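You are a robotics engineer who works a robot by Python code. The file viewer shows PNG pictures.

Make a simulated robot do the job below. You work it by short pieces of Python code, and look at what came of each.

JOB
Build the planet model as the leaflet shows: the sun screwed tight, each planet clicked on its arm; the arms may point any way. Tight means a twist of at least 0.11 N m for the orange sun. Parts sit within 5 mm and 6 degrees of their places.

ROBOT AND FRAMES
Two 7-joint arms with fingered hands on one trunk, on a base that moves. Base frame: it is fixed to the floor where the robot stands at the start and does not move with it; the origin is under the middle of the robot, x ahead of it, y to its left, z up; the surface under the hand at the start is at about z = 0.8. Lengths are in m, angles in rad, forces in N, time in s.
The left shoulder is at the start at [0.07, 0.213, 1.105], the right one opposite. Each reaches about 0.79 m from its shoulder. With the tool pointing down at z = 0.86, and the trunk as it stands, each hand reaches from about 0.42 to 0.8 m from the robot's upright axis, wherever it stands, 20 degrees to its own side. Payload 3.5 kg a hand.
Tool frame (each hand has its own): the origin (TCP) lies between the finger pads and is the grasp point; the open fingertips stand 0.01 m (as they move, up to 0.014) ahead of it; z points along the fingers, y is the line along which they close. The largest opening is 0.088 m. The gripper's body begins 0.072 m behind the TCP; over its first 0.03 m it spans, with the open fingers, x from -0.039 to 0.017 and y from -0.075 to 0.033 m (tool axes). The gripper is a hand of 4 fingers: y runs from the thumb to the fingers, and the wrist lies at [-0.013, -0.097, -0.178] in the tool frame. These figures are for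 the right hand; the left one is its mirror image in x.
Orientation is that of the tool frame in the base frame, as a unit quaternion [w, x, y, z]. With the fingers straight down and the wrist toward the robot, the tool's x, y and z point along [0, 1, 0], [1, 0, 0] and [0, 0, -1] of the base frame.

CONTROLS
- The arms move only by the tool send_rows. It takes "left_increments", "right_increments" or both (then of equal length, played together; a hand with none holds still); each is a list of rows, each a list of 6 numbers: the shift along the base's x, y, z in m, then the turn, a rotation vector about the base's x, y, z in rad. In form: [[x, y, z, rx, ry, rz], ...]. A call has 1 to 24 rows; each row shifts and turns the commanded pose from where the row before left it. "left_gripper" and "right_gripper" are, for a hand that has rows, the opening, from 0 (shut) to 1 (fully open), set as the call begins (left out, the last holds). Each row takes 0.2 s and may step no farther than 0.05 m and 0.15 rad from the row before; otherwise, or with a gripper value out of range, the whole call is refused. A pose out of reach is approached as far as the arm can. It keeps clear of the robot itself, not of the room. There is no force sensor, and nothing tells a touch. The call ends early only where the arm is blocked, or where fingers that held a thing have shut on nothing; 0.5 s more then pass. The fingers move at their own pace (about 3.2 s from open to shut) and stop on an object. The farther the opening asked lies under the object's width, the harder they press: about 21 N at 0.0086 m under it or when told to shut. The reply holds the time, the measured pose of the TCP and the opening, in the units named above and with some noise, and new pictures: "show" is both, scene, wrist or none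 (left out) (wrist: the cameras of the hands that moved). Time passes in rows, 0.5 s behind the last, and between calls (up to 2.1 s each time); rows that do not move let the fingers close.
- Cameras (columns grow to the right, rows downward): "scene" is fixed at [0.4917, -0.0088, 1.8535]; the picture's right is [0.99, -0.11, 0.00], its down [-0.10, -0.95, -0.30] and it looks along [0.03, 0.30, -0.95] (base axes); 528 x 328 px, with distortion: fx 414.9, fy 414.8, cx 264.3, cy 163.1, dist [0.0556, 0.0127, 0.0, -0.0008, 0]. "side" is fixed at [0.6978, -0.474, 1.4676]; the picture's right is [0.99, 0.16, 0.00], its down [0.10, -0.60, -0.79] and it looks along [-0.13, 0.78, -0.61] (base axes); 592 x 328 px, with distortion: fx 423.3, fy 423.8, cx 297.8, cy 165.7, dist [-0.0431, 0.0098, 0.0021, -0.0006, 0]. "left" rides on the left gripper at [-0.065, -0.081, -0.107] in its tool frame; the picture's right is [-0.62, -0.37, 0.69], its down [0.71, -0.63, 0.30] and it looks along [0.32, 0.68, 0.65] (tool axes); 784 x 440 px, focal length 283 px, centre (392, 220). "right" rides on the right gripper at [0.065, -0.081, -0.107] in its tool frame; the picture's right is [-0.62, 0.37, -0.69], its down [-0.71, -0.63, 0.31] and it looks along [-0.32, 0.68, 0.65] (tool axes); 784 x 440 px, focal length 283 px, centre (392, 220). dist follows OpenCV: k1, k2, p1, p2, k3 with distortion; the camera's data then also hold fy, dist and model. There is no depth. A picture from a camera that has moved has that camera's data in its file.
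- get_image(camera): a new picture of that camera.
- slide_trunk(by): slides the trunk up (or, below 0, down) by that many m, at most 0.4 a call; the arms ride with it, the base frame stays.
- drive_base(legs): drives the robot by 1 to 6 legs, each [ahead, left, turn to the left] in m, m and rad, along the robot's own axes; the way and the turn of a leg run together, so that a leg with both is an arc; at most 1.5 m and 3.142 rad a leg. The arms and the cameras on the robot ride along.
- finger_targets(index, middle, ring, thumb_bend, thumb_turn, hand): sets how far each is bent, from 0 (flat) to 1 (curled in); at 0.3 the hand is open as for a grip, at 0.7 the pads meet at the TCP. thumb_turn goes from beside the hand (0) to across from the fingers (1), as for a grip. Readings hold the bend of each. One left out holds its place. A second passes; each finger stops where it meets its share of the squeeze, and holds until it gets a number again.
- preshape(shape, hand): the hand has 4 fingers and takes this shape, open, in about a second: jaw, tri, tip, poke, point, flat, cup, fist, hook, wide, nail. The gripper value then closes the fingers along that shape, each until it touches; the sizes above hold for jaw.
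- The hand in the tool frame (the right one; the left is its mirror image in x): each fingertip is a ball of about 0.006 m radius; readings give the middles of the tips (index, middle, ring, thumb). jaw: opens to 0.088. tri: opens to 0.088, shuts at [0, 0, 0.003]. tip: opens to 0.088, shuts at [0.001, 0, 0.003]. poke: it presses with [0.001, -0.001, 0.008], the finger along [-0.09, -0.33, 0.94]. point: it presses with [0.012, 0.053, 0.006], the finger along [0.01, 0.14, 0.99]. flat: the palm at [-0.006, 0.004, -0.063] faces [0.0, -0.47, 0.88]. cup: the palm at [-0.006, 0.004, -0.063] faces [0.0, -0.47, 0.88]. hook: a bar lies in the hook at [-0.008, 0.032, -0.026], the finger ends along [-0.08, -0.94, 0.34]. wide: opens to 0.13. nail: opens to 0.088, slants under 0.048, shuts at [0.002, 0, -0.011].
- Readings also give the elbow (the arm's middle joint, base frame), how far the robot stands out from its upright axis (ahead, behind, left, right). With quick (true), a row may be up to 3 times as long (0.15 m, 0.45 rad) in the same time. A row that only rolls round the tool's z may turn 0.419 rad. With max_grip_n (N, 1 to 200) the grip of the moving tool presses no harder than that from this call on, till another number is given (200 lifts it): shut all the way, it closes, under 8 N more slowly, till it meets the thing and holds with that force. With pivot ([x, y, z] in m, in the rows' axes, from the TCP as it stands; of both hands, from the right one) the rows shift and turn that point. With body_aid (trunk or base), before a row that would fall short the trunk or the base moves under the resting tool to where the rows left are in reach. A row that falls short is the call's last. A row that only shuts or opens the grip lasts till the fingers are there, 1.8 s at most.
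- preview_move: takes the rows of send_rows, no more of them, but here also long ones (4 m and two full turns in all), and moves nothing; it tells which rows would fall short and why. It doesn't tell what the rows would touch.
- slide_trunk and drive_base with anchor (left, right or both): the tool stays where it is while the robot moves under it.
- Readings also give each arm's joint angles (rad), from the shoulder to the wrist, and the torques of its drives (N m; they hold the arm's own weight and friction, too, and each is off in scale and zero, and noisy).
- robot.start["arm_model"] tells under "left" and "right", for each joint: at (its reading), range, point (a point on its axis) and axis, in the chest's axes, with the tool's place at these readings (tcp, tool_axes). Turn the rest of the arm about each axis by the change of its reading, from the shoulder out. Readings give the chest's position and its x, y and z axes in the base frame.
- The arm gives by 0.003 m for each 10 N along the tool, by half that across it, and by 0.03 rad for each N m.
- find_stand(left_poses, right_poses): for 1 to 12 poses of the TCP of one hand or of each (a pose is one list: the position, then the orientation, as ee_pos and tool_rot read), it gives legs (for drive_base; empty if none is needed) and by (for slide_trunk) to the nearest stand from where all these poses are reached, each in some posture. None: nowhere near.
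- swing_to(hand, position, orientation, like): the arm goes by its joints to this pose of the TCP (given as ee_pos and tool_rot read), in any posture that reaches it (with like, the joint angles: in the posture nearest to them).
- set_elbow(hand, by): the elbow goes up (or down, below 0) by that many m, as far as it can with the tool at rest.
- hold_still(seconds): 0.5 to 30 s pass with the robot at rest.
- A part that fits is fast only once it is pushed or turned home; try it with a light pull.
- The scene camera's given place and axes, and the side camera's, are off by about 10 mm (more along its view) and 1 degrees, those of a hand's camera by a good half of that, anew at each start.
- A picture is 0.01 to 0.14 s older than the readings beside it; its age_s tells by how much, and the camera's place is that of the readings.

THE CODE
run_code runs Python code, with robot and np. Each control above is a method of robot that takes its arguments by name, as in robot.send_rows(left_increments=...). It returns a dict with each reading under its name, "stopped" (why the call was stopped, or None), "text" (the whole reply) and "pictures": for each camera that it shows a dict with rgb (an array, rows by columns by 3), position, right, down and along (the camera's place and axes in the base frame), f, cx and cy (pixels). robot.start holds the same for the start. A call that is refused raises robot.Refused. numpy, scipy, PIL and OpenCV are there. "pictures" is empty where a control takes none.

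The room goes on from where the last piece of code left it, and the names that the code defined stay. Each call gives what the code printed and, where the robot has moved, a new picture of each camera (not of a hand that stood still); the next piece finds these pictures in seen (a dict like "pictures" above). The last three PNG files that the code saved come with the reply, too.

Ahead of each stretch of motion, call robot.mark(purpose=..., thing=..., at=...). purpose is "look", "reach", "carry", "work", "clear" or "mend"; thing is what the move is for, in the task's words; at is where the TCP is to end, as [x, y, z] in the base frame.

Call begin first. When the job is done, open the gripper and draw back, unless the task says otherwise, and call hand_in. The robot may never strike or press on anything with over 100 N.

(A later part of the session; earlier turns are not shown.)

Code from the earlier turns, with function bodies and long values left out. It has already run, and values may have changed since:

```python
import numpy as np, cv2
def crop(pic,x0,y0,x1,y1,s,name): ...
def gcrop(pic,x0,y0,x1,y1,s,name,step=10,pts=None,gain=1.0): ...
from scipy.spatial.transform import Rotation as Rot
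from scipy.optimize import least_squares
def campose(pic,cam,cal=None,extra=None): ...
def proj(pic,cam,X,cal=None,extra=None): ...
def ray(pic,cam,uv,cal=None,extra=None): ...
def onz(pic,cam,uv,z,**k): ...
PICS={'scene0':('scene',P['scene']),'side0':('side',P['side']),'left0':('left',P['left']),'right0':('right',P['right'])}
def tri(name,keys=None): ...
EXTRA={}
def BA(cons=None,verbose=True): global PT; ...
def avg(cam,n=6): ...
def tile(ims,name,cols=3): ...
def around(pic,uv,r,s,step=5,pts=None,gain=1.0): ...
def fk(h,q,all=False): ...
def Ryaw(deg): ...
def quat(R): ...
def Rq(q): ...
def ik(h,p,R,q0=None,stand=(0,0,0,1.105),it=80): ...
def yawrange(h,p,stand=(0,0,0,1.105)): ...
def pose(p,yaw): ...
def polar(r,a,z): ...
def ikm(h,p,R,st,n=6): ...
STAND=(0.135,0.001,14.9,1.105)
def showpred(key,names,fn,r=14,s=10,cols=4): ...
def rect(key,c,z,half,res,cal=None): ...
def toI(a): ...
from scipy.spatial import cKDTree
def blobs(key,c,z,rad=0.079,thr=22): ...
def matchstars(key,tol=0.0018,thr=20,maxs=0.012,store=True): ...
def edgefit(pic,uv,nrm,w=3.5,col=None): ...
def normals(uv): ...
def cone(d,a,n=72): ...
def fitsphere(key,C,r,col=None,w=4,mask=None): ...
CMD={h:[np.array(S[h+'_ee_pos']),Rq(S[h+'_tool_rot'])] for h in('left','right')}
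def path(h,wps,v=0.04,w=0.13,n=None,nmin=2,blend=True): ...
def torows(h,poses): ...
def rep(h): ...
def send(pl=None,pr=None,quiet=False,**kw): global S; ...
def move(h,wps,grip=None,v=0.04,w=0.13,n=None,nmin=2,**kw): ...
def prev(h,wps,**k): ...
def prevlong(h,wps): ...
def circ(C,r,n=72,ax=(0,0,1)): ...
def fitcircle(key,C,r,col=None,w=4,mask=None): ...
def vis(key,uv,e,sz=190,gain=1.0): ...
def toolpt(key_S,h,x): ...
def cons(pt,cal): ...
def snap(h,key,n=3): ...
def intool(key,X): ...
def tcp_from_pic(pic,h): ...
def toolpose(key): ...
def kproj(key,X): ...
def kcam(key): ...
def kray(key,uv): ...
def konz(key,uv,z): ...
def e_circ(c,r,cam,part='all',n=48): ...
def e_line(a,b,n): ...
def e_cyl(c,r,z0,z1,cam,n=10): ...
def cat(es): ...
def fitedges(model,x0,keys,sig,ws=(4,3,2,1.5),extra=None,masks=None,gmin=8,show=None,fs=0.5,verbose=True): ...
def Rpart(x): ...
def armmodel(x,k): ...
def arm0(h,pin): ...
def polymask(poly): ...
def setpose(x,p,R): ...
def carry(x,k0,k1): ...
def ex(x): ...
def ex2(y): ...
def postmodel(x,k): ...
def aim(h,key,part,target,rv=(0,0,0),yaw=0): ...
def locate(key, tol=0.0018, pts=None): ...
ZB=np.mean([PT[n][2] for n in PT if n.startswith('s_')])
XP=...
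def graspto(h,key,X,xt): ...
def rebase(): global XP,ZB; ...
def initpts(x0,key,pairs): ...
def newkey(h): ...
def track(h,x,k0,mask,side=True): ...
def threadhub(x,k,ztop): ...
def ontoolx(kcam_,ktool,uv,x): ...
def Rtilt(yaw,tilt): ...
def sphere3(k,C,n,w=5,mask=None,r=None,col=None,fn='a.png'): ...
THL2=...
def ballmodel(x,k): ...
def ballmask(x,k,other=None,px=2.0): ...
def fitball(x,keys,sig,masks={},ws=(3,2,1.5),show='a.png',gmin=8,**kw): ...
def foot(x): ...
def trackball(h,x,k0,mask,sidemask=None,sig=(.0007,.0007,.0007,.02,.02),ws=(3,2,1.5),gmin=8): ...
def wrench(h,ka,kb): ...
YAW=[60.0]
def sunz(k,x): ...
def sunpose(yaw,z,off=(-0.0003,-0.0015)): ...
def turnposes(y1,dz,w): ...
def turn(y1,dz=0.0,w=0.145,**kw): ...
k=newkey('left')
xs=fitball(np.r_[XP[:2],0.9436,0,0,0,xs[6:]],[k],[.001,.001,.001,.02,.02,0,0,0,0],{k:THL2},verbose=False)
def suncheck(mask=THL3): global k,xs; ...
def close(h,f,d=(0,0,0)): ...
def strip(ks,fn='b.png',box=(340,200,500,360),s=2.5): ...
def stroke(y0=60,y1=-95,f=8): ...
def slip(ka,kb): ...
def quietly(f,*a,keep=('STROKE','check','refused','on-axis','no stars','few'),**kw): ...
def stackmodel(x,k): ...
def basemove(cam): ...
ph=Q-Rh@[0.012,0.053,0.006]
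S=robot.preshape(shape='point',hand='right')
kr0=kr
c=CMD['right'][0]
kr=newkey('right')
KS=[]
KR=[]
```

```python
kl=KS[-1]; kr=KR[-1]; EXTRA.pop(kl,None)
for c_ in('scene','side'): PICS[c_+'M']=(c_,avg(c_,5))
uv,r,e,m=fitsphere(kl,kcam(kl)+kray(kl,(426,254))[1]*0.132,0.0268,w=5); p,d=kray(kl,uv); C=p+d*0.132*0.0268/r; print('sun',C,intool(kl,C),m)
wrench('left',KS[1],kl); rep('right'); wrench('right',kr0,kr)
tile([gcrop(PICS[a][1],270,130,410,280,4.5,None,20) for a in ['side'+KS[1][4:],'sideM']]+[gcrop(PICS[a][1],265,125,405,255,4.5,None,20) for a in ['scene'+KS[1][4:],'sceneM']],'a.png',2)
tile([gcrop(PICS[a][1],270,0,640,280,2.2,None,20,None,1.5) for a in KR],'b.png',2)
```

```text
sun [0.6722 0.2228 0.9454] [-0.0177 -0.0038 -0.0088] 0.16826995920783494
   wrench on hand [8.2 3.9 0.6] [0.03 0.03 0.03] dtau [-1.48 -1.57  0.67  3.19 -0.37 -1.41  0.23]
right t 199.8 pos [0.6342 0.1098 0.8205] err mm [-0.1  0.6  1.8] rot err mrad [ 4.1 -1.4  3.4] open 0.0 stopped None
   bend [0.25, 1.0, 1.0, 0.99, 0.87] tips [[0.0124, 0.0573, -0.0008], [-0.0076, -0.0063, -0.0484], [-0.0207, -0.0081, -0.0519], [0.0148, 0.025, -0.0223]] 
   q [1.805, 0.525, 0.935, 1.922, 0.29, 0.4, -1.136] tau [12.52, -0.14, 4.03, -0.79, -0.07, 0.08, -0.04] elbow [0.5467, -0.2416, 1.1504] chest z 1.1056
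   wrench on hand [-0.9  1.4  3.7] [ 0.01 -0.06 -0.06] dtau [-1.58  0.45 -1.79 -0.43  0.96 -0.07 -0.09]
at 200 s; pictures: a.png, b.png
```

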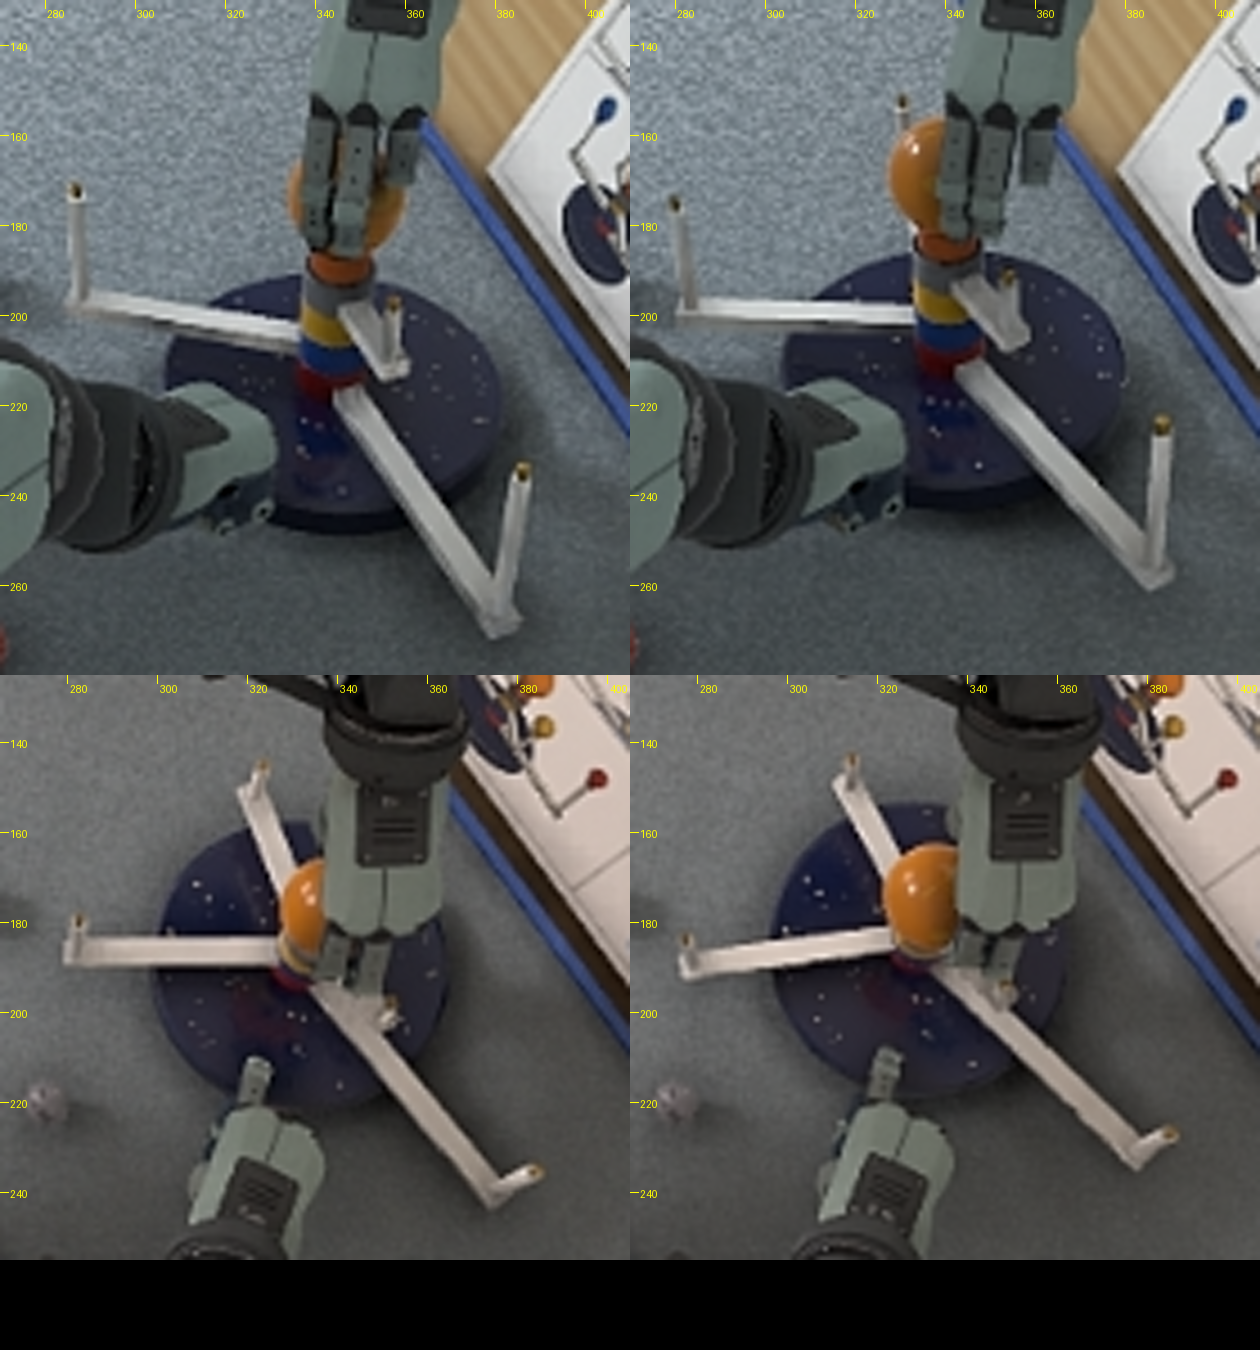

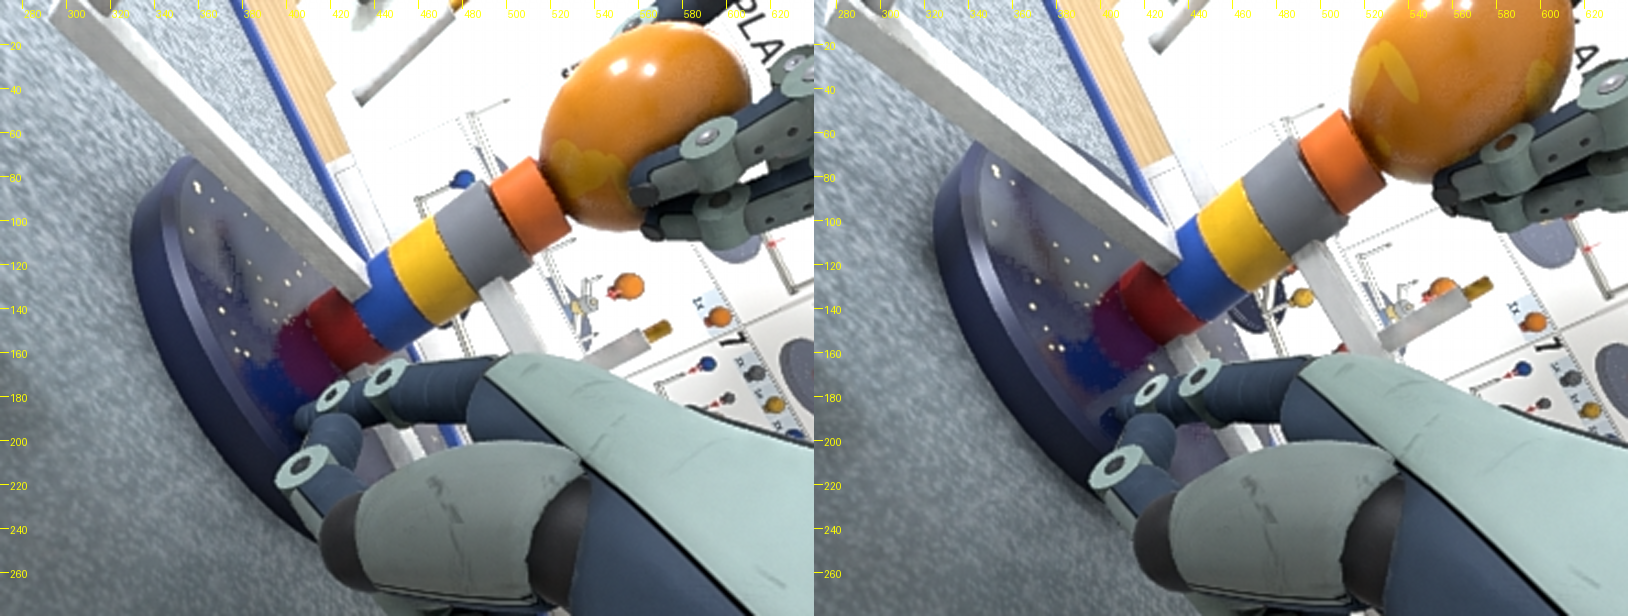

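```python
c=CMD['left'][0]
robot.mark(purpose="mend",thing="planet model's base",at=[float(v) for v in c+[0,0.008,0.002]])
move('left',[(c+[0.003,0.004,0],None)],grip=0.45,n=4)
move('left',[(c+[0.0,0.008,0.002],None)],grip=0.85,n=6)
kl=newkey('left'); kr=newkey('right')
for c_ in('scene','side'): PICS[c_+'M2']=(c_,avg(c_,5))
rep('right')
```

```text
left t 202.0 pos [0.6906 0.2218 0.9355] err mm [ 2.7  0.9 -3.4] rot err mrad [-8.2 -3.6 -6.8] open 0.0373 stopped None
   bend [0.52, 0.61, 1.0, 0.5, 1.0] tips [[-0.0066, 0.0252, 0.0043], [0.008, 0.0175, 0.0019], [0.0221, -0.0017, -0.0541], [0.0019, -0.0274, 0.0018]] 
   q [1.89, 0.141, 0.532, 0.764, -0.361, -1.339, -1.48] tau [18.37, -1.86, 4.74, -3.15, -0.99, -0.44, 0.26] elbow [0.4194, 0.3241, 1.1752] chest z 1.1058
NOTE ["left joints allow a turn about the tool's z of: [0.175, -2.793]"]
left t 204.3 pos [0.6864 0.2246 0.939 ] err mm [ 1.5 -0.3 -1.9] rot err mrad [-1.8  4.1  1.2] open 0.075 stopped None
   bend [0.35, 0.36, 0.95, 0.37, 0.98] tips [[-0.007, 0.0442, 0.0044], [0.0069, 0.0426, 0.0032], [0.0211, -0.0055, -0.0471], [0.0003, -0.0445, 0.0021]] 
   q [1.913, 0.152, 0.52, 0.796, -0.365, -1.33, -1.47] tau [16.96, 0.27, 3.03, -3.36, -0.59, 0.05, 0.07] elbow [0.4161, 0.3255, 1.1809] chest z 1.1055
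NOTE ["left joints allow a turn about the tool's z of: [0.175, -2.793]"]
right t 204.3 pos [0.6331 0.1089 0.8222] err mm [-1.2 -0.3  3.5] rot err mrad [-1.   2.3  1.5] open 0.0808 stopped None
   bend [0.3, 1.0, 1.0, 0.99, 0.87] tips [[0.0105, 0.0512, 0.0001], [-0.0076, -0.0063, -0.0484], [-0.0207, -0.0081, -0.0519], [0.0148, 0.025, -0.0223]] 
   q [1.805, 0.52, 0.935, 1.916, 0.295, 0.398, -1.131] tau [12.2, -0.21, 4.04, -0.33, -0.31, -0.03, -0.11] elbow [0.547, -0.242, 1.1505] chest z 1.1055
at 204 s; pictures: scene, right, left, side
```

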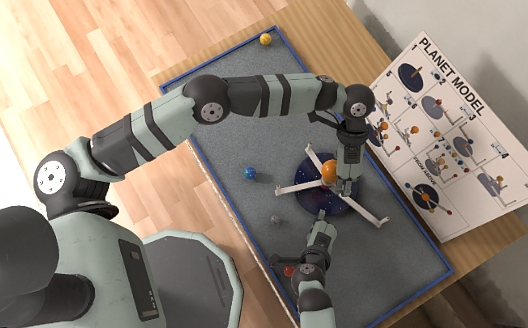

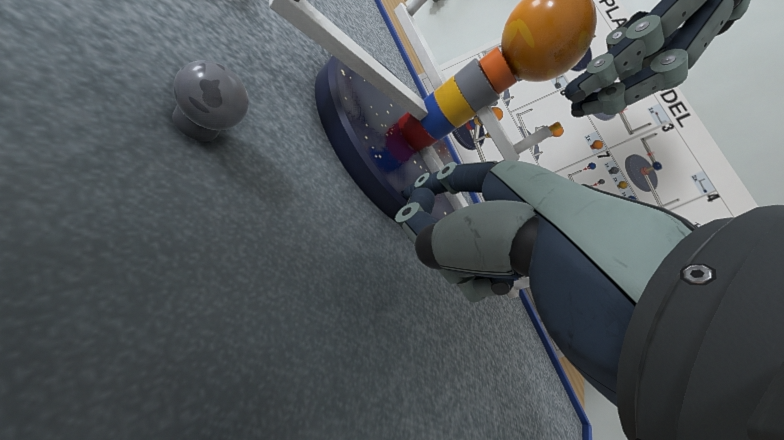

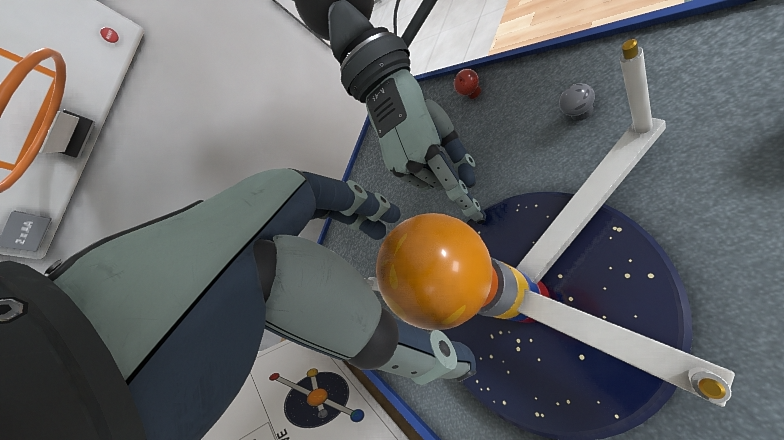

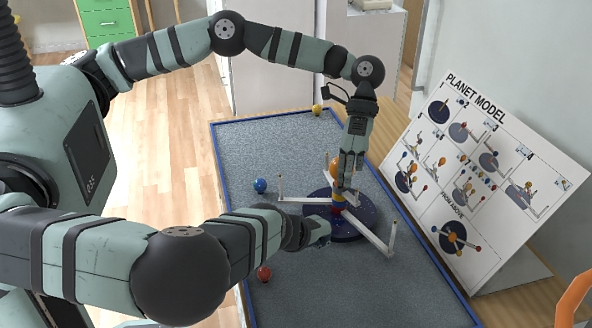

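```python
SN=[n for n in PT if n.startswith('s_')]; STAR0={n:PT[n].copy() for n in SN}; XP0=XP.copy(); POST0=PT['post'].copy(); BASE=np.zeros(3)
def starsat(b,tilt=(0,0,0)):
    M=np.array([STAR0[n] for n in SN]); c=np.r_[XP0[:2],ZB]
    return (M-c)@(Rot.from_rotvec([tilt[0],tilt[1],0])*Rot.from_euler('z',b[2])).as_matrix().T+c+[b[0],b[1],tilt[2]]
def setbase(b):
    global XP,BASE
    BASE=np.array(b[:3])
    for n,x in zip(SN,starsat(b)): PT[n]=x
    XP=XP0.copy(); XP[:2]+=b[:2]; PT['post']=POST0+[b[0],b[1],0]
def searchbase(key,c):
    b,X=blobs(key,np.array(c),ZB,0.088,20); T=cKDTree(X[:,:2]); best=(0,)
    for a in np.radians(np.arange(-40,40,1.)):
        M=starsat([0,0,a])[:,:2]
        for dx in np.arange(-0.008,0.008,0.001)+c[0]-XP0[0]:
            for dy in np.arange(-0.008,0.008,0.001)+c[1]-XP0[1]:
                sc=np.exp(-(T.query(M+[dx,dy])[0]/0.0015)**2).sum()
                if sc>best[0]: best=(sc,dx,dy,a)
    print(best,len(X)); return np.array(best[1:])
def fitbase(keys,flat=False):
    ob={k_:matchstars(k_,store=False,maxs=0.004) for k_ in keys}; ob={k_:o for k_,o in ob.items() if len(o)>=4}; hk=[k_ for k_ in ob if k_[0] in 'lr']
    def f(x):
        M=dict(zip(SN,starsat(x[:3],x[3:6]))); r=[x[3:6]/(1e-6 if flat else 0.05)]
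        for k_,o in ob.items():
            e=x[6+6*hk.index(k_):12+6*hk.index(k_)] if k_ in hk else None
            if e is not None: r.append(e/np.array([.001]*3+[.002]*3))
            r.append(((proj(PICS[k_][1],PICS[k_][0],np.array([M[n] for n in o]),None,e)-np.array(list(o.values())))/0.3).ravel())
        return np.concatenate(r)
    s=least_squares(f,np.r_[BASE,np.zeros(3+6*len(hk))],loss='soft_l1',x_scale=0.001)
    print('base shift',s.x[:2],'turn',np.degrees(s.x[2]),'tilt deg',np.degrees(s.x[3:5]),'dz',s.x[5]); return s.x[:3]
uv,r,e,m=fitsphere(kl,kcam(kl)+kray(kl,(434,271))[1]*0.134,0.0268,w=5); p,d=kray(kl,uv); C=p+d*0.134*0.0268/r; print('sun',C,intool(kl,C),m)
setbase(searchbase(kl,C)); fitbase([kl,'sceneM2','sideM2']); setbase(fitbase([kl,'sceneM2','sideM2'],True)); locate(kl); print(XP)
xs=fitball(np.r_[XP[:2],0.9388,0,0,0,xs[6:]],[kl],[.001,.001,.002,.02,.02,0,0,0,0],{kl:THL2},ws=(5,3,2,1.5),show='a.png'); sunz(kl,xs)
def unwrap(key,C,rot=0.0):
    lon=np.radians(np.arange(0,360,0.5))+rot; lat=np.radians(np.arange(80,-50,-0.5)); LO,LA=np.meshgrid(lon,lat)
    n=np.stack([np.cos(LA)*np.cos(LO),np.cos(LA)*np.sin(LO),np.sin(LA)],-1); X=C+0.0268*n; uv=kproj(key,X.reshape(-1,3)).reshape(*LO.shape,2).astype(np.float32)-0.5
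    v=kcam(key)-X; v/=np.linalg.norm(v,axis=2)[...,None]
    return cv2.remap(PICS[key][1]['rgb'].astype(np.float32),uv[...,0],uv[...,1],cv2.INTER_LINEAR)*((v*n).sum(2)>0.15)[...,None]
tile([toI(1.3*unwrap(KS[2],np.r_[XP0[:2],0.9390])),toI(1.3*unwrap(KS[1],np.r_[XP0[:2],0.9390])),toI(1.3*unwrap(kl,np.r_[XP[:2],0.9388],BASE[2]))],'b.png',1)
gcrop(PICS[kr][1],420,0,580,140,6,'c.png')
```

```text
sun [0.6748 0.2323 0.9396] [-0.0133 -0.0078 -0.0004] 0.13417244178612006
(np.float64(26.569852935589065), np.float64(-0.012521084211069677), np.float64(0.014938769809398872), np.float64(0.22689280275926285)) 97
left65 stars 28 shift [ 0.0001 -0.0001]
sceneM2 stars 8 shift [0.0005 0.0008]
sideM2 stars 6 shift [0.0005 0.0004]
base shift [-0.0121  0.0159] turn 12.896043181766705 tilt deg [-0.4116  0.0521] dz -0.0005804646500411531
left65 stars 28 shift [ 0.0001 -0.0001]
sceneM2 stars 8 shift [0.0005 0.0008]
sideM2 stars 6 shift [0.0005 0.0004]
base shift [-0.0121  0.0156] turn 12.899580874947446 tilt deg [-0.  0.] dz -1.926909903916493e-09
left65 stars 28 shift [-0.0003 -0.0008]
  extra [ 0.0001  0.0003  0.0011  0.0034 -0.0008 -0.0008] rms px 0.23730971124715083
[0.6752 0.232  0.8968 0.9102 0.0056 0.0033]
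fit [0.675  0.2328 0.9402 0.0009 0.0024 0.     0.0268 0.0392 0.0138] 
 sd [0.0001 0.0002 0.0003 0.0059 0.0073 0.     0.     0.     0.    ] {'left65': (60, 0.1)}
   on-axis centre z 0.9392 lateral [0.0001 0.0001]
at 204 s; pictures: a.png, b.png, c.png
```

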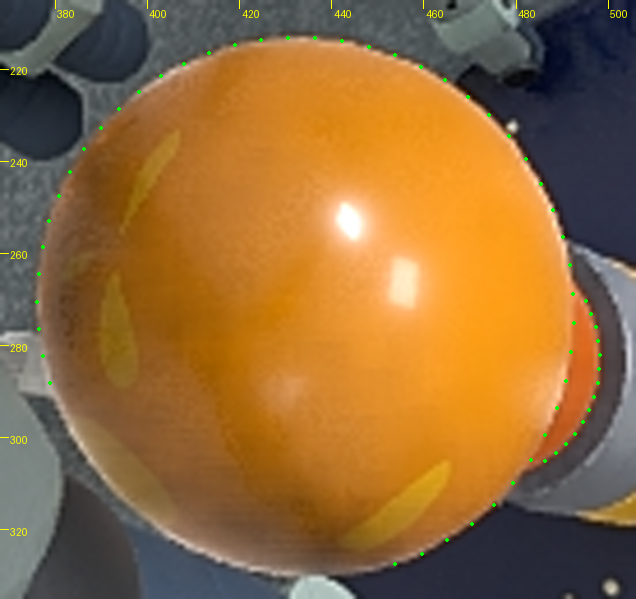

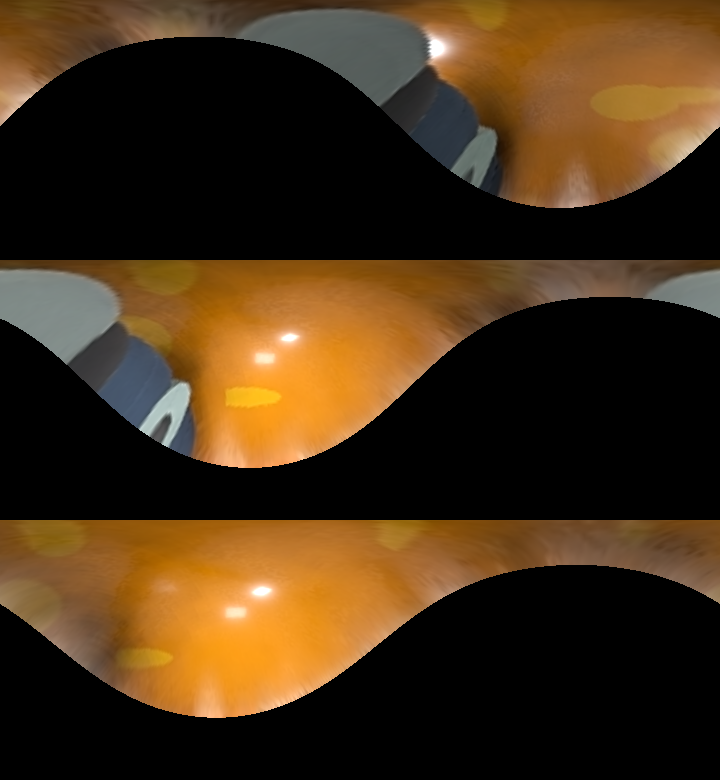

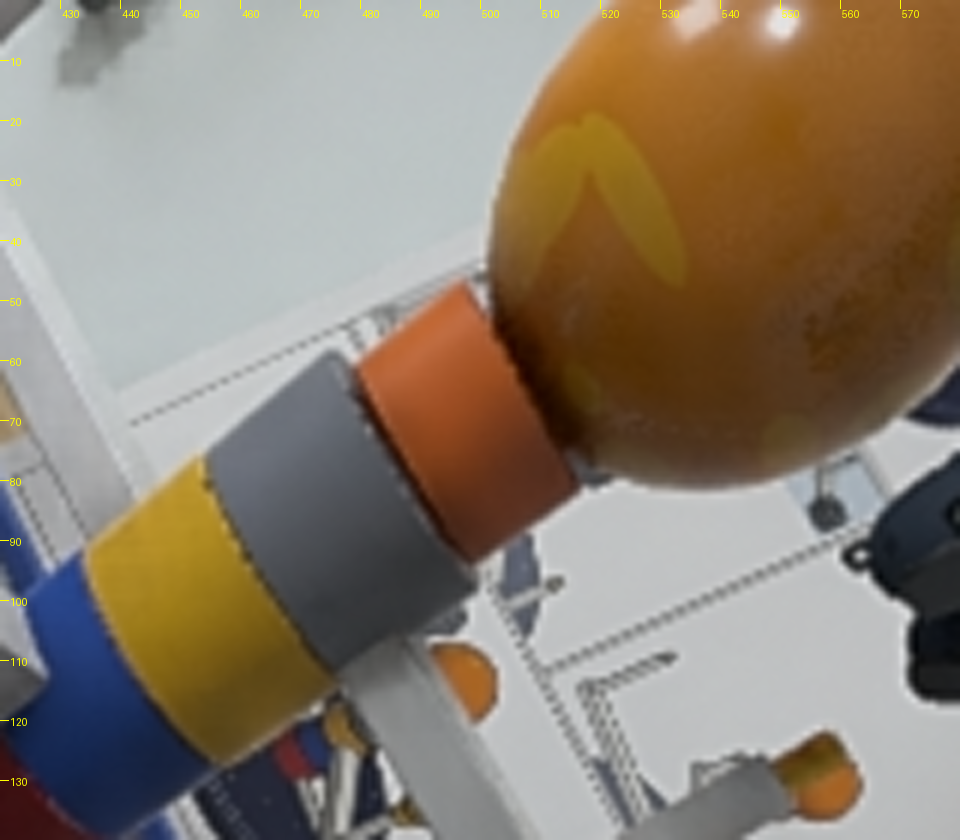

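```python
kref=kl
robot.mark(purpose="work",thing="orange sun",at=[float(XP[0]),float(XP[1]),0.941])
pa,Ra=sunpose(-82,0.9412); move('left',[(pa,Ra)],grip=0.76,v=0.007,w=0.08); YAW[0]=-82
z,t=suncheck(THL2); kfree=k; TF=[S['left_joint torques']]
```

```text
left t 205.6 pos [0.6748 0.2322 0.9386] err mm [ 1.6 -0.3 -2.6] rot err mrad [-2.6  7.8 -1.6] open 0.0671 stopped None
   bend [0.39, 0.4, 0.95, 0.4, 0.98] tips [[-0.0073, 0.0392, 0.0044], [0.0078, 0.039, 0.0031], [0.0211, -0.0055, -0.0471], [0.0002, -0.04, 0.0024]] 
   q [2.059, 0.225, 0.436, 1.087, -0.33, -1.066, -1.367] tau [15.38, -1.08, 3.37, -3.59, -0.68, 0.0, 0.0] elbow [0.3963, 0.3434, 1.2188] chest z 1.1055
NOTE ["left joints allow a turn about the tool's z of: [0.698, -2.793]"]
left67 stars 28 shift [-0.0004  0.0005]
  extra [ 0.0001 -0.0005  0.0006  0.0007 -0.0007 -0.0003] rms px 0.17339796056503062
   on-axis centre z 0.9390 lateral [0. 0.]
   left67 in tool [-0.0004  0.0001  0.0009]
at 206 s; pictures: scene, left, side
```

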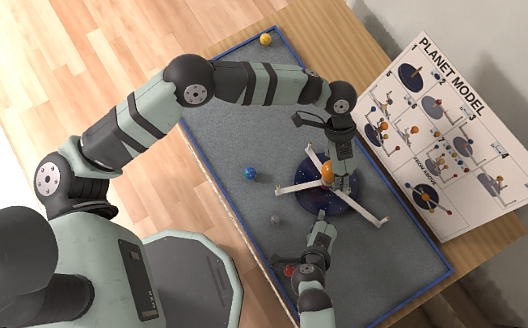

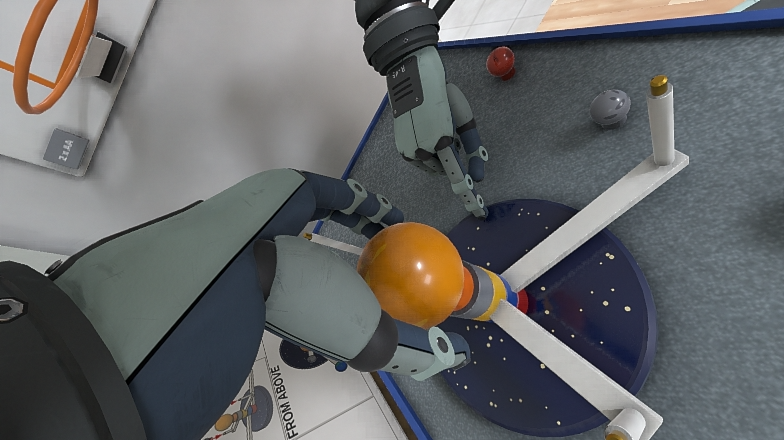

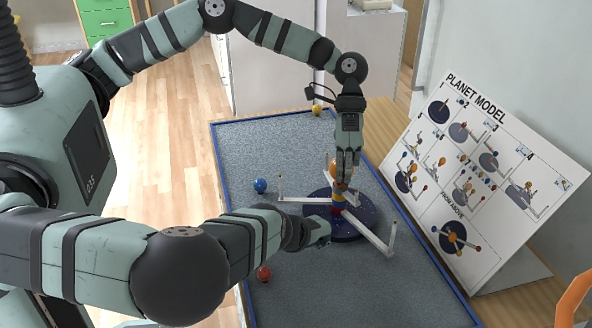

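```python
def taus(h,n):
    global S
    o=[S[h+'_joint torques']]
    for i in range(n):
        S=robot.hold_still(seconds=0.5); o.append(S[h+'_joint torques'])
    print(np.array(o)); return np.mean(o,0)
def twist_est(h,dt):
    q=np.array(S[h+'_joint angles']); T,RR,pts,axs=fk(h,q,True); Rb=Rot.from_euler('z',STAND[2],degrees=True).as_matrix()
    J=np.r_[Rb@np.cross(axs,T-pts).T,Rb@axs.T]; s=np.array([.6,.6,.3,.35,.12,.1,.025]); A=np.r_[-J.T/s[:,None],np.diag(1/np.array([20,20,20,.06,.06,2]))]
    w=np.linalg.lstsq(A,np.r_[dt/s,np.zeros(6)],rcond=None)[0]; print('  F',w[:3].round(1),'Mz %.3f +- %.3f'%(w[5],np.sqrt(np.linalg.inv(A.T@A)[5,5])),'dtau',dt.round(2)); return w
move('left',[(CMD['left'][0]+[0,-0.0008,0],None)],grip=0.0,n=5,max_grip_n=10)
T0=taus('left',1); suncheck(); ka=k
def twist(deg):
    c,R=CMD['left']; Rc=Rot.from_euler('z',deg,degrees=True).as_matrix(); o=R@[0,-0.001,0]
    move('left',[(c+o-Rc@o,Rc@R)],n=3); YAW[0]+=deg
twist(-6); T1=taus('left',1); twist_est('left',T1-T0); suncheck()
tile([toI(1.3*unwrap(kk,np.r_[XP[:2],0.9390],BASE[2])) for kk in(kref,ka,k)],'a.png',1); strip([ka,k],s=3.5)
```

```text
left t 208.4 pos [0.674  0.2319 0.9378] err mm [ 0.8  0.2 -3.4] rot err mrad [-4.4  5.7 -1.6] open 0.0433 stopped None
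   bend [0.51, 0.51, 1.0, 0.5, 1.0] tips [[-0.0073, 0.0263, 0.0031], [0.0074, 0.0276, 0.0032], [0.021, -0.0058, -0.0544], [-0.0012, -0.0299, 0.0015]] 
   q [2.058, 0.223, 0.436, 1.089, -0.33, -1.063, -1.367] tau [16.56, -1.04, 4.17, -4.6, -0.86, 0.22, 0.02] elbow [0.3951, 0.3417, 1.2187] chest z 1.1055
NOTE ["left joints allow a turn about the tool's z of: [0.698, -2.618]"]
[[16.56 -1.04  4.17 -4.6  -0.86  0.22  0.02]
 [16.78 -0.83  4.07 -4.33 -0.84  0.27  0.04]]
left68 stars 32 shift [-0.0021 -0.0003]
  extra [ 0.0014 -0.0001  0.0011  0.0019 -0.0015  0.0021] rms px 0.1968863794647913
   on-axis centre z 0.9388 lateral [-0.0001 -0.0001]
   left68 in tool [-0.0001 -0.0008 -0.0001]
left t 210.0 pos [0.6744 0.2317 0.9379] err mm [ 1.3 -0.  -3.3] rot err mrad [1.9 6.  5.1] open 0.0433 stopped None
   bend [0.51, 0.52, 1.0, 0.5, 0.98] tips [[-0.0073, 0.0263, 0.0031], [0.007, 0.0264, 0.0035], [0.0215, -0.0029, -0.0548], [-0.0034, -0.0292, 0.0018]] 
   q [2.021, 0.206, 0.449, 1.012, -0.363, -1.155, -1.408] tau [17.74, -0.18, 4.03, -3.39, -1.01, -0.37, -0.03] elbow [0.4005, 0.3416, 1.2106] chest z 1.1052
NOTE ["left joints allow a turn about the tool's z of: [0.524, -2.793]"]
[[17.74 -0.18  4.03 -3.39 -1.01 -0.37 -0.03]
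 [17.53 -0.34  4.25 -3.52 -1.11 -0.38 -0.08]]
  F [ 2.8 -0.4 -1.5] Mz 0.204 +- 0.046 dtau [ 0.96  0.68  0.02  1.01 -0.21 -0.62 -0.08]
left69 stars 30 shift [-0.0004  0.0006]
  extra [ 0.0004 -0.0011 -0.0006  0.0012 -0.0006 -0.    ] rms px 0.14295648701634076
   on-axis centre z 0.9389 lateral [-0.0002 -0.0002]
   left69 in tool [-0.0003 -0.0007  0.0003]
at 211 s; pictures: scene, left, side, a.png, b.png
```

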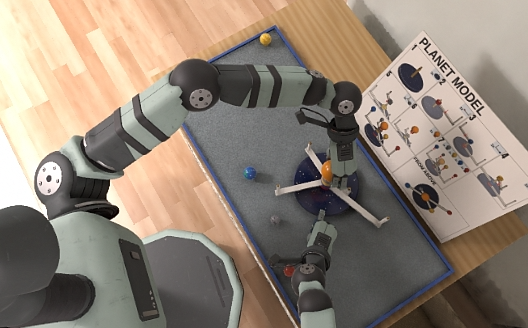

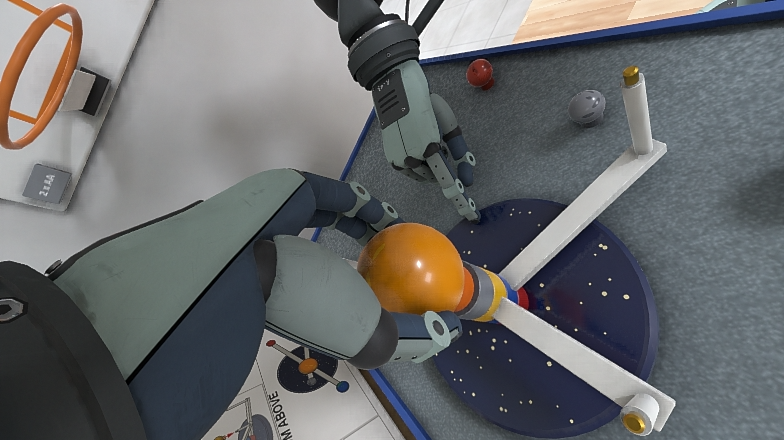

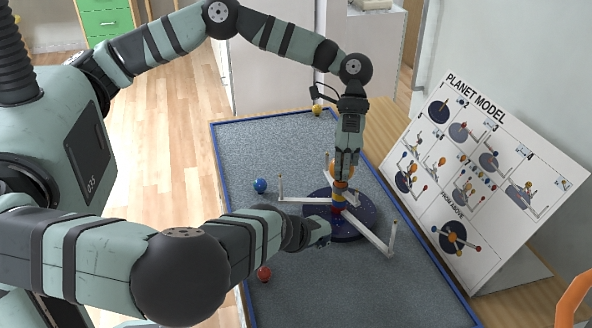

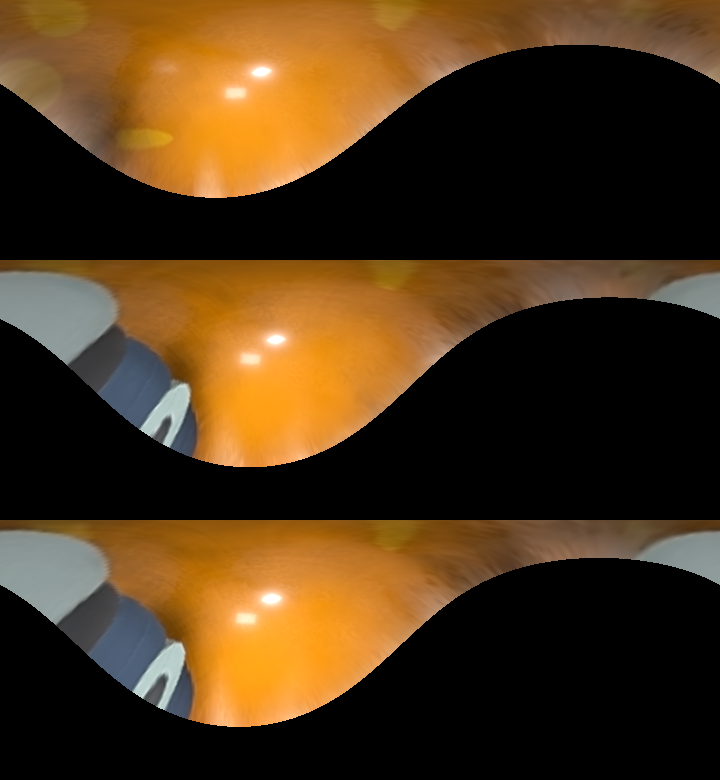

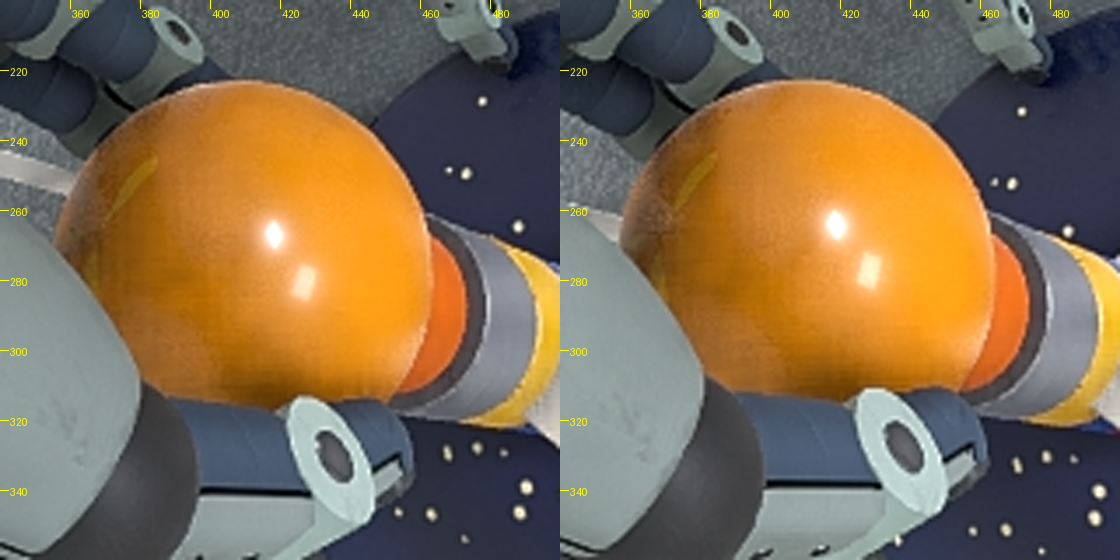

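```python
twist(-4); T2=taus('left',1); twist_est('left',T2-T0); kb=k; suncheck()
def sunlon(ka,kb,ba=None,bb=None,z=0.9389):
    def f(kk):
        im=unwrap(kk,np.r_[XP[:2],z],BASE[2])[0:40,340:450]; g=(im[...,1]-im[...,2])/np.maximum(im[...,0]-im[...,2],30); return (cv2.GaussianBlur(g,(0,0),2)-cv2.GaussianBlur(g,(0,0),9)).astype(np.float32)
    r=cv2.matchTemplate(f(kb),f(ka)[:,20:-20],cv2.TM_CCOEFF_NORMED)[0]; return (r.argmax()-20)/2,r.max()
print(sunlon(ka,kb),sunlon(ka,k)); basemove_=fitbase(['scene'+k[4:],'side'+k[4:],k],True)
tile([toI(1.3*unwrap(kk,np.r_[XP[:2],0.9390],BASE[2])) for kk in(ka,kb,k)],'a.png',1)
```

```text
left t 211.6 pos [0.6737 0.232  0.9379] err mm [ 0.7  0.3 -3.3] rot err mrad [-1.9  6.   8.9] open 0.0428 stopped None
   bend [0.51, 0.51, 1.0, 0.51, 0.98] tips [[-0.0073, 0.0263, 0.0031], [0.007, 0.0264, 0.0035], [0.0215, -0.0029, -0.0548], [-0.0028, -0.0302, 0.0034]] 
   q [1.988, 0.197, 0.464, 0.953, -0.382, -1.225, -1.438] tau [18.43, -0.91, 4.43, -4.07, -1.25, 0.16, -0.28] elbow [0.4058, 0.3366, 1.2008] chest z 1.1047
NOTE ["left joints allow a turn about the tool's z of: [0.524, -2.793]"]
[[18.43 -0.91  4.43 -4.07 -1.25  0.16 -0.28]
 [18.28 -1.12  4.49 -4.62 -1.22  0.16 -0.33]]
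  F [-0.6 -0.2 -1.6] Mz 0.401 +- 0.046 dtau [ 1.68 -0.08  0.34  0.12 -0.38 -0.08 -0.34]
left70 stars 31 shift [-0.0008  0.0001]
  extra [ 0.0006 -0.0005  0.0003  0.0013 -0.0004  0.002 ] rms px 0.22329311624949577
   on-axis centre z 0.9392 lateral [-0. -0.]
   left70 in tool [ 0.     -0.0005  0.    ]
(np.float64(0.5), np.float32(0.97294855)) (np.float64(1.0), np.float32(0.94331557))
scene70 stars 7 shift [0.0001 0.0002]
side70 stars 7 shift [ 0.     -0.0002]
left70 stars 31 shift [ 0. -0.]
base shift [-0.0121  0.0156] turn 12.743269513642169 tilt deg [-0.  0.] dz -1.79192551506954e-09
at 212 s; pictures: scene, left, side, a.png
```

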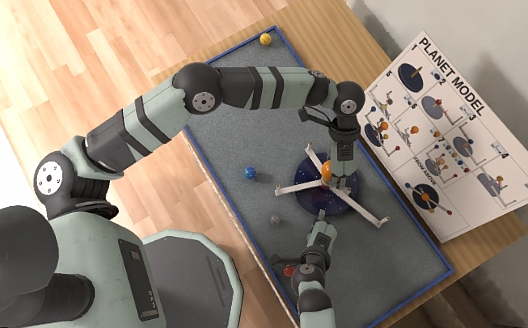

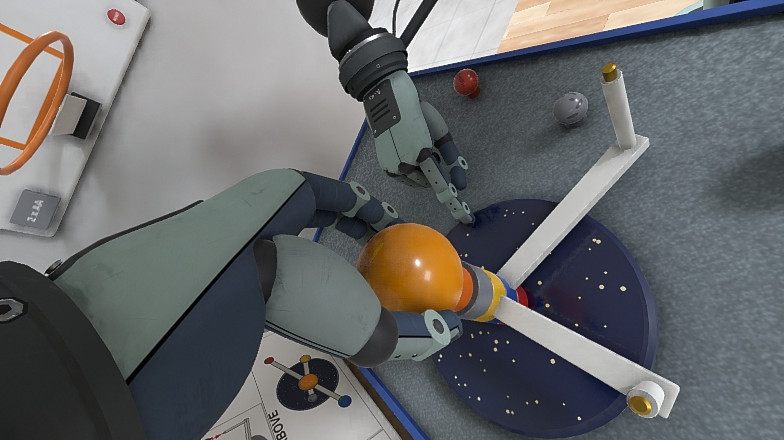

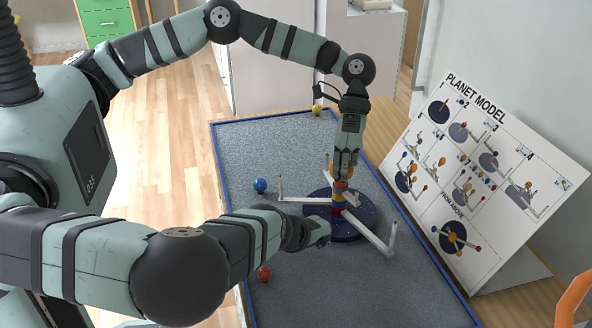

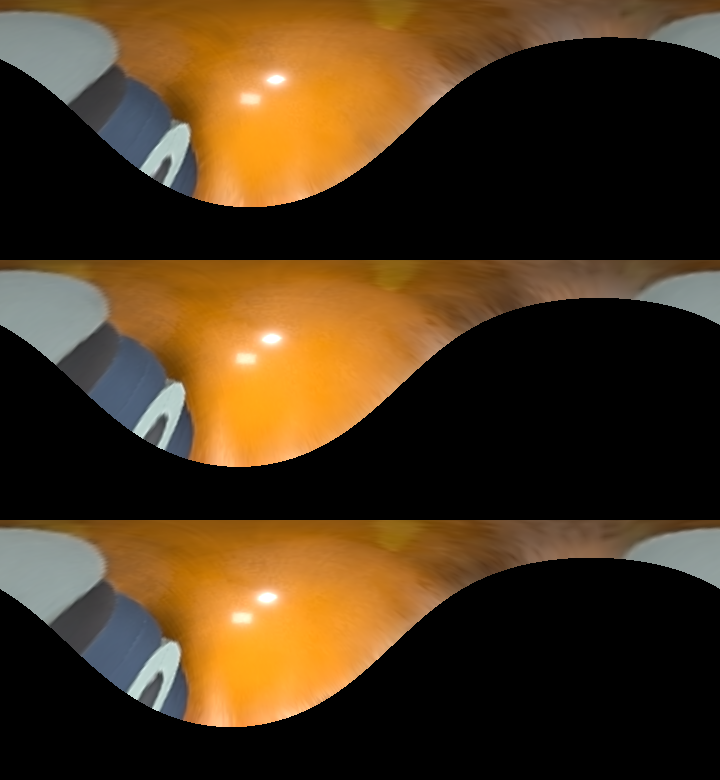

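```python
c=CMD['left'][0]; cr=CMD['right'][0]
robot.mark(purpose="clear",thing="orange sun",at=[float(c[0]),float(c[1]),1.0])
move('left',[(c,None)],grip=0.8,n=1)
suncheck(THL2); print(sunlon(ka,k)); KTIGHT=k; BASE_T=BASE.copy(); XP_T=XP.copy()
send(path('left',[(c+[0,0,0.055],None)],v=0.02),path('right',[(cr+[0,0,0.012],None,0.008),(cr+[-0.008,-0.008,0.06],Rtilt(52,-3))],v=0.025))
S=robot.preshape(shape='tri',hand='right')
gp=PT['gp'].copy(); yp=PT['yp'].copy(); print(gp,yp)
pl=path('left',[(c+[-0.015,0.06,0.075],-70),(yp+[0.008,-0.035,0.085],38),(yp+[0,0,0.042],45,0.03)],v=0.045,w=0.14)
pr=path('right',[(gp+[0.01,-0.008,0.05],10),(gp+[0,0,0.038],5,0.015)],v=0.025,w=0.1)
print(len(pl),len(pr)); pr=pr+[pr[-1]]*(len(pl)-len(pr))
print(robot.preview_move(left_increments=torows('left',pl),right_increments=torows('right',pr))['text'])
```

```text
left t 213.8 pos [0.6739 0.2315 0.9384] err mm [ 0.9 -0.2 -2.8] rot err mrad [-3.9  6.1 -1.1] open 0.0687 stopped None
   bend [0.38, 0.38, 0.95, 0.4, 0.98] tips [[-0.0071, 0.0409, 0.0027], [0.0069, 0.0413, 0.0031], [0.0207, -0.0057, -0.0472], [0.0001, -0.0417, 0.0017]] 
   q [1.984, 0.194, 0.468, 0.941, -0.386, -1.237, -1.443] tau [16.67, -0.3, 3.29, -3.57, -0.55, -0.03, 0.04] elbow [0.4066, 0.3366, 1.1996] chest z 1.1047
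NOTE ["left joints allow a turn about the tool's z of: [0.524, -2.793]"]
left71 stars 28 shift [ 0.0004 -0.0005]
  extra [-0.0006  0.0001  0.0002  0.0017 -0.0007  0.0002] rms px 0.1808665465879371
   on-axis centre z 0.9393 lateral [-0. -0.]
   left71 in tool [-0.0001 -0.0014  0.001 ]
(np.float64(2.0), np.float32(0.9373844))
left t 215.2 pos [0.6745 0.2295 0.994 ] err mm [ 1.5 -2.2 -2.2] rot err mrad [-3.9  6.1 -1.1] open 0.0687 stopped None
   bend [0.38, 0.38, 0.95, 0.4, 0.98] tips [[-0.0071, 0.0409, 0.0027], [0.0069, 0.0413, 0.0031], [0.0207, -0.0057, -0.0472], [0.0001, -0.0417, 0.0017]] 
   q [2.054, 0.204, 0.525, 0.906, -0.367, -1.34, -1.389] tau [15.91, -0.57, 3.28, -3.74, -0.54, 0.04, 0.03] elbow [0.3985, 0.3371, 1.2211] chest z 1.1072
right t 215.2 pos [0.6256 0.0988 0.8812] err mm [-0.7 -2.4  2.5] rot err mrad [-4.2 -1.5 -5.7] open 0.0805 stopped None
   bend [0.29, 1.0, 1.0, 0.99, 0.87] tips [[0.0107, 0.053, 0.0], [-0.0076, -0.0063, -0.0484], [-0.0207, -0.0081, -0.0519], [0.0148, 0.025, -0.0223]] 
   q [1.997, 0.471, 1.03, 1.976, 0.635, 0.297, -0.782] tau [13.91, -0.58, 5.81, -1.28, -0.74, 0.32, 0.02] elbow [0.5341, -0.2298, 1.2076] chest z 1.1072
NOTE ["left joints allow a turn about the tool's z of: [0.175, -2.618]", "right joints allow a turn about the tool's z of: [1.745, -2.443]"]
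[0.5341 0.1516 0.8264] [0.567  0.6702 0.8321]
20 10
every row is in reach
left fingertips at the last pose, as now bent (base frame): [[0.602, 0.694, 0.869], [0.592, 0.704, 0.869], [0.549, 0.681, 0.919], [0.538, 0.64, 0.87]]
right fingertips at the last pose, as now bent (base frame): [[0.582, 0.162, 0.863], [0.578, 0.148, 0.862], [0.529, 0.13, 0.912], [0.485, 0.148, 0.863]]
at 216 s; pictures: scene, right, left, side
```

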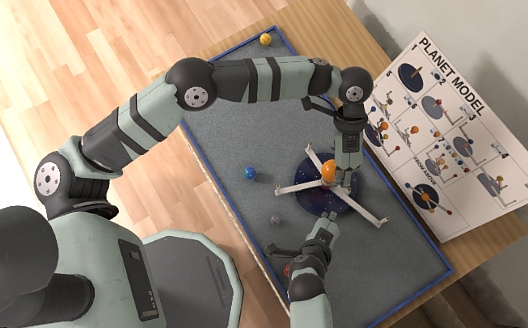

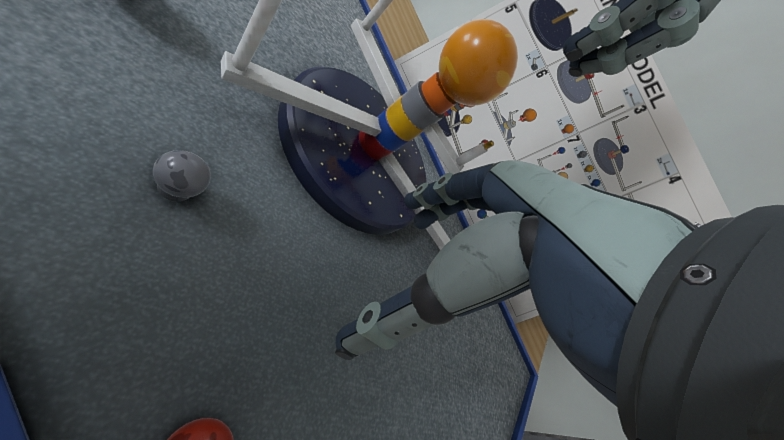

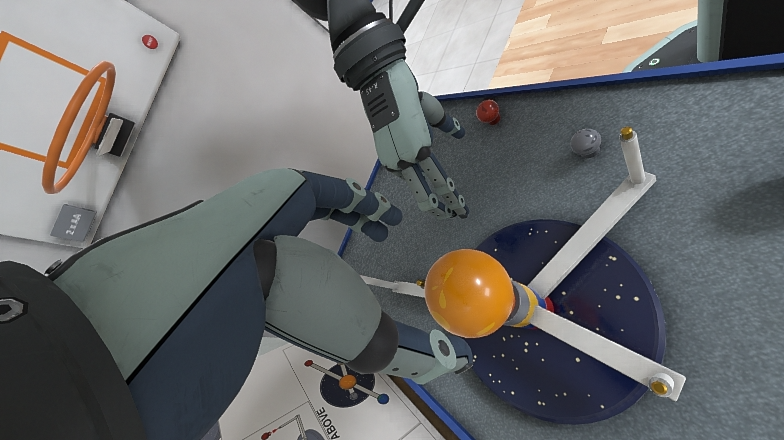

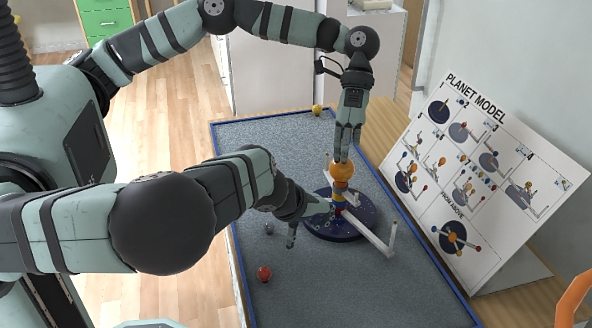

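```python
kA=newkey('left'); locate(kA); kB=newkey('right'); locate(kB)
tile([toI(1.3*unwrap(kk,np.r_[XP[:2],0.9390],BASE[2])) for kk in(kref,KTIGHT,kA)],'b.png',1)
robot.mark(purpose="reach",thing="grey planet",at=[float(v) for v in gp+[0,0,0.003]])
send(pl,pr,left_gripper=0.52,right_gripper=0.44)
kr=newkey('right'); locate(kr); kl=newkey('left')
for c_ in('scene','side'): PICS[c_+'P']=(c_,avg(c_,5))
```

```text
left72 stars 27 shift [-0.0011 -0.0015]
  extra [ 0.0005  0.0011  0.0013  0.0022 -0.0012  0.0005] rms px 0.13935220569815635
right73 stars 22 shift [ 0.0009 -0.0002]
  extra [ 0.0005  0.0014 -0.001  -0.0018 -0.0002  0.0021] rms px 0.11088151134545822
left t 221.3 pos [0.5666 0.6706 0.8704] err mm [-0.4  0.4 -3.7] rot err mrad [-2.9  3.4 -0.5] open 0.0452 stopped None
   bend [0.49, 0.5, 0.95, 0.5, 1.0] tips [[-0.0068, 0.0287, 0.0027], [0.0071, 0.0289, 0.0025], [0.0204, -0.0062, -0.0477], [0.0001, -0.0289, 0.0021]] 
   q [2.192, 0.75, 0.105, 1.208, 0.358, -0.164, -0.428] tau [12.61, -6.82, 3.21, -3.98, -0.24, 0.31, 0.08] elbow [0.2872, 0.4639, 1.2111] chest z 1.1044
right t 221.3 pos [0.533  0.1513 0.8659] err mm [-1.1 -0.3  1.5] rot err mrad [-1.4 -1.5 -1. ] open 0.0384 stopped None
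   bend [0.53, 0.52, 0.95, 0.53, 1.0] tips [[0.0086, 0.0248, 0.0031], [-0.0071, 0.0241, 0.0032], [-0.0201, -0.0064, -0.0463], [-0.0007, -0.0262, 0.0037]] 
   q [2.117, -0.248, 1.105, 1.911, 1.267, 0.176, 0.721] tau [11.01, 4.25, 3.53, -1.63, 0.46, 0.4, 0.0] elbow [0.473, -0.0327, 1.2389] chest z 1.1044
NOTE ["left joints allow a turn about the tool's z of: [1.047, -1.047]", "right joints allow a turn about the tool's z of: [0.175, -3.316]"]
right74 stars 19 shift [ 0.     -0.0003]
  extra [ 0.0004 -0.0001 -0.0003 -0.      0.0002  0.0023] rms px 0.09465806184029504
at 221 s; pictures: scene, right, left, side, b.png
```

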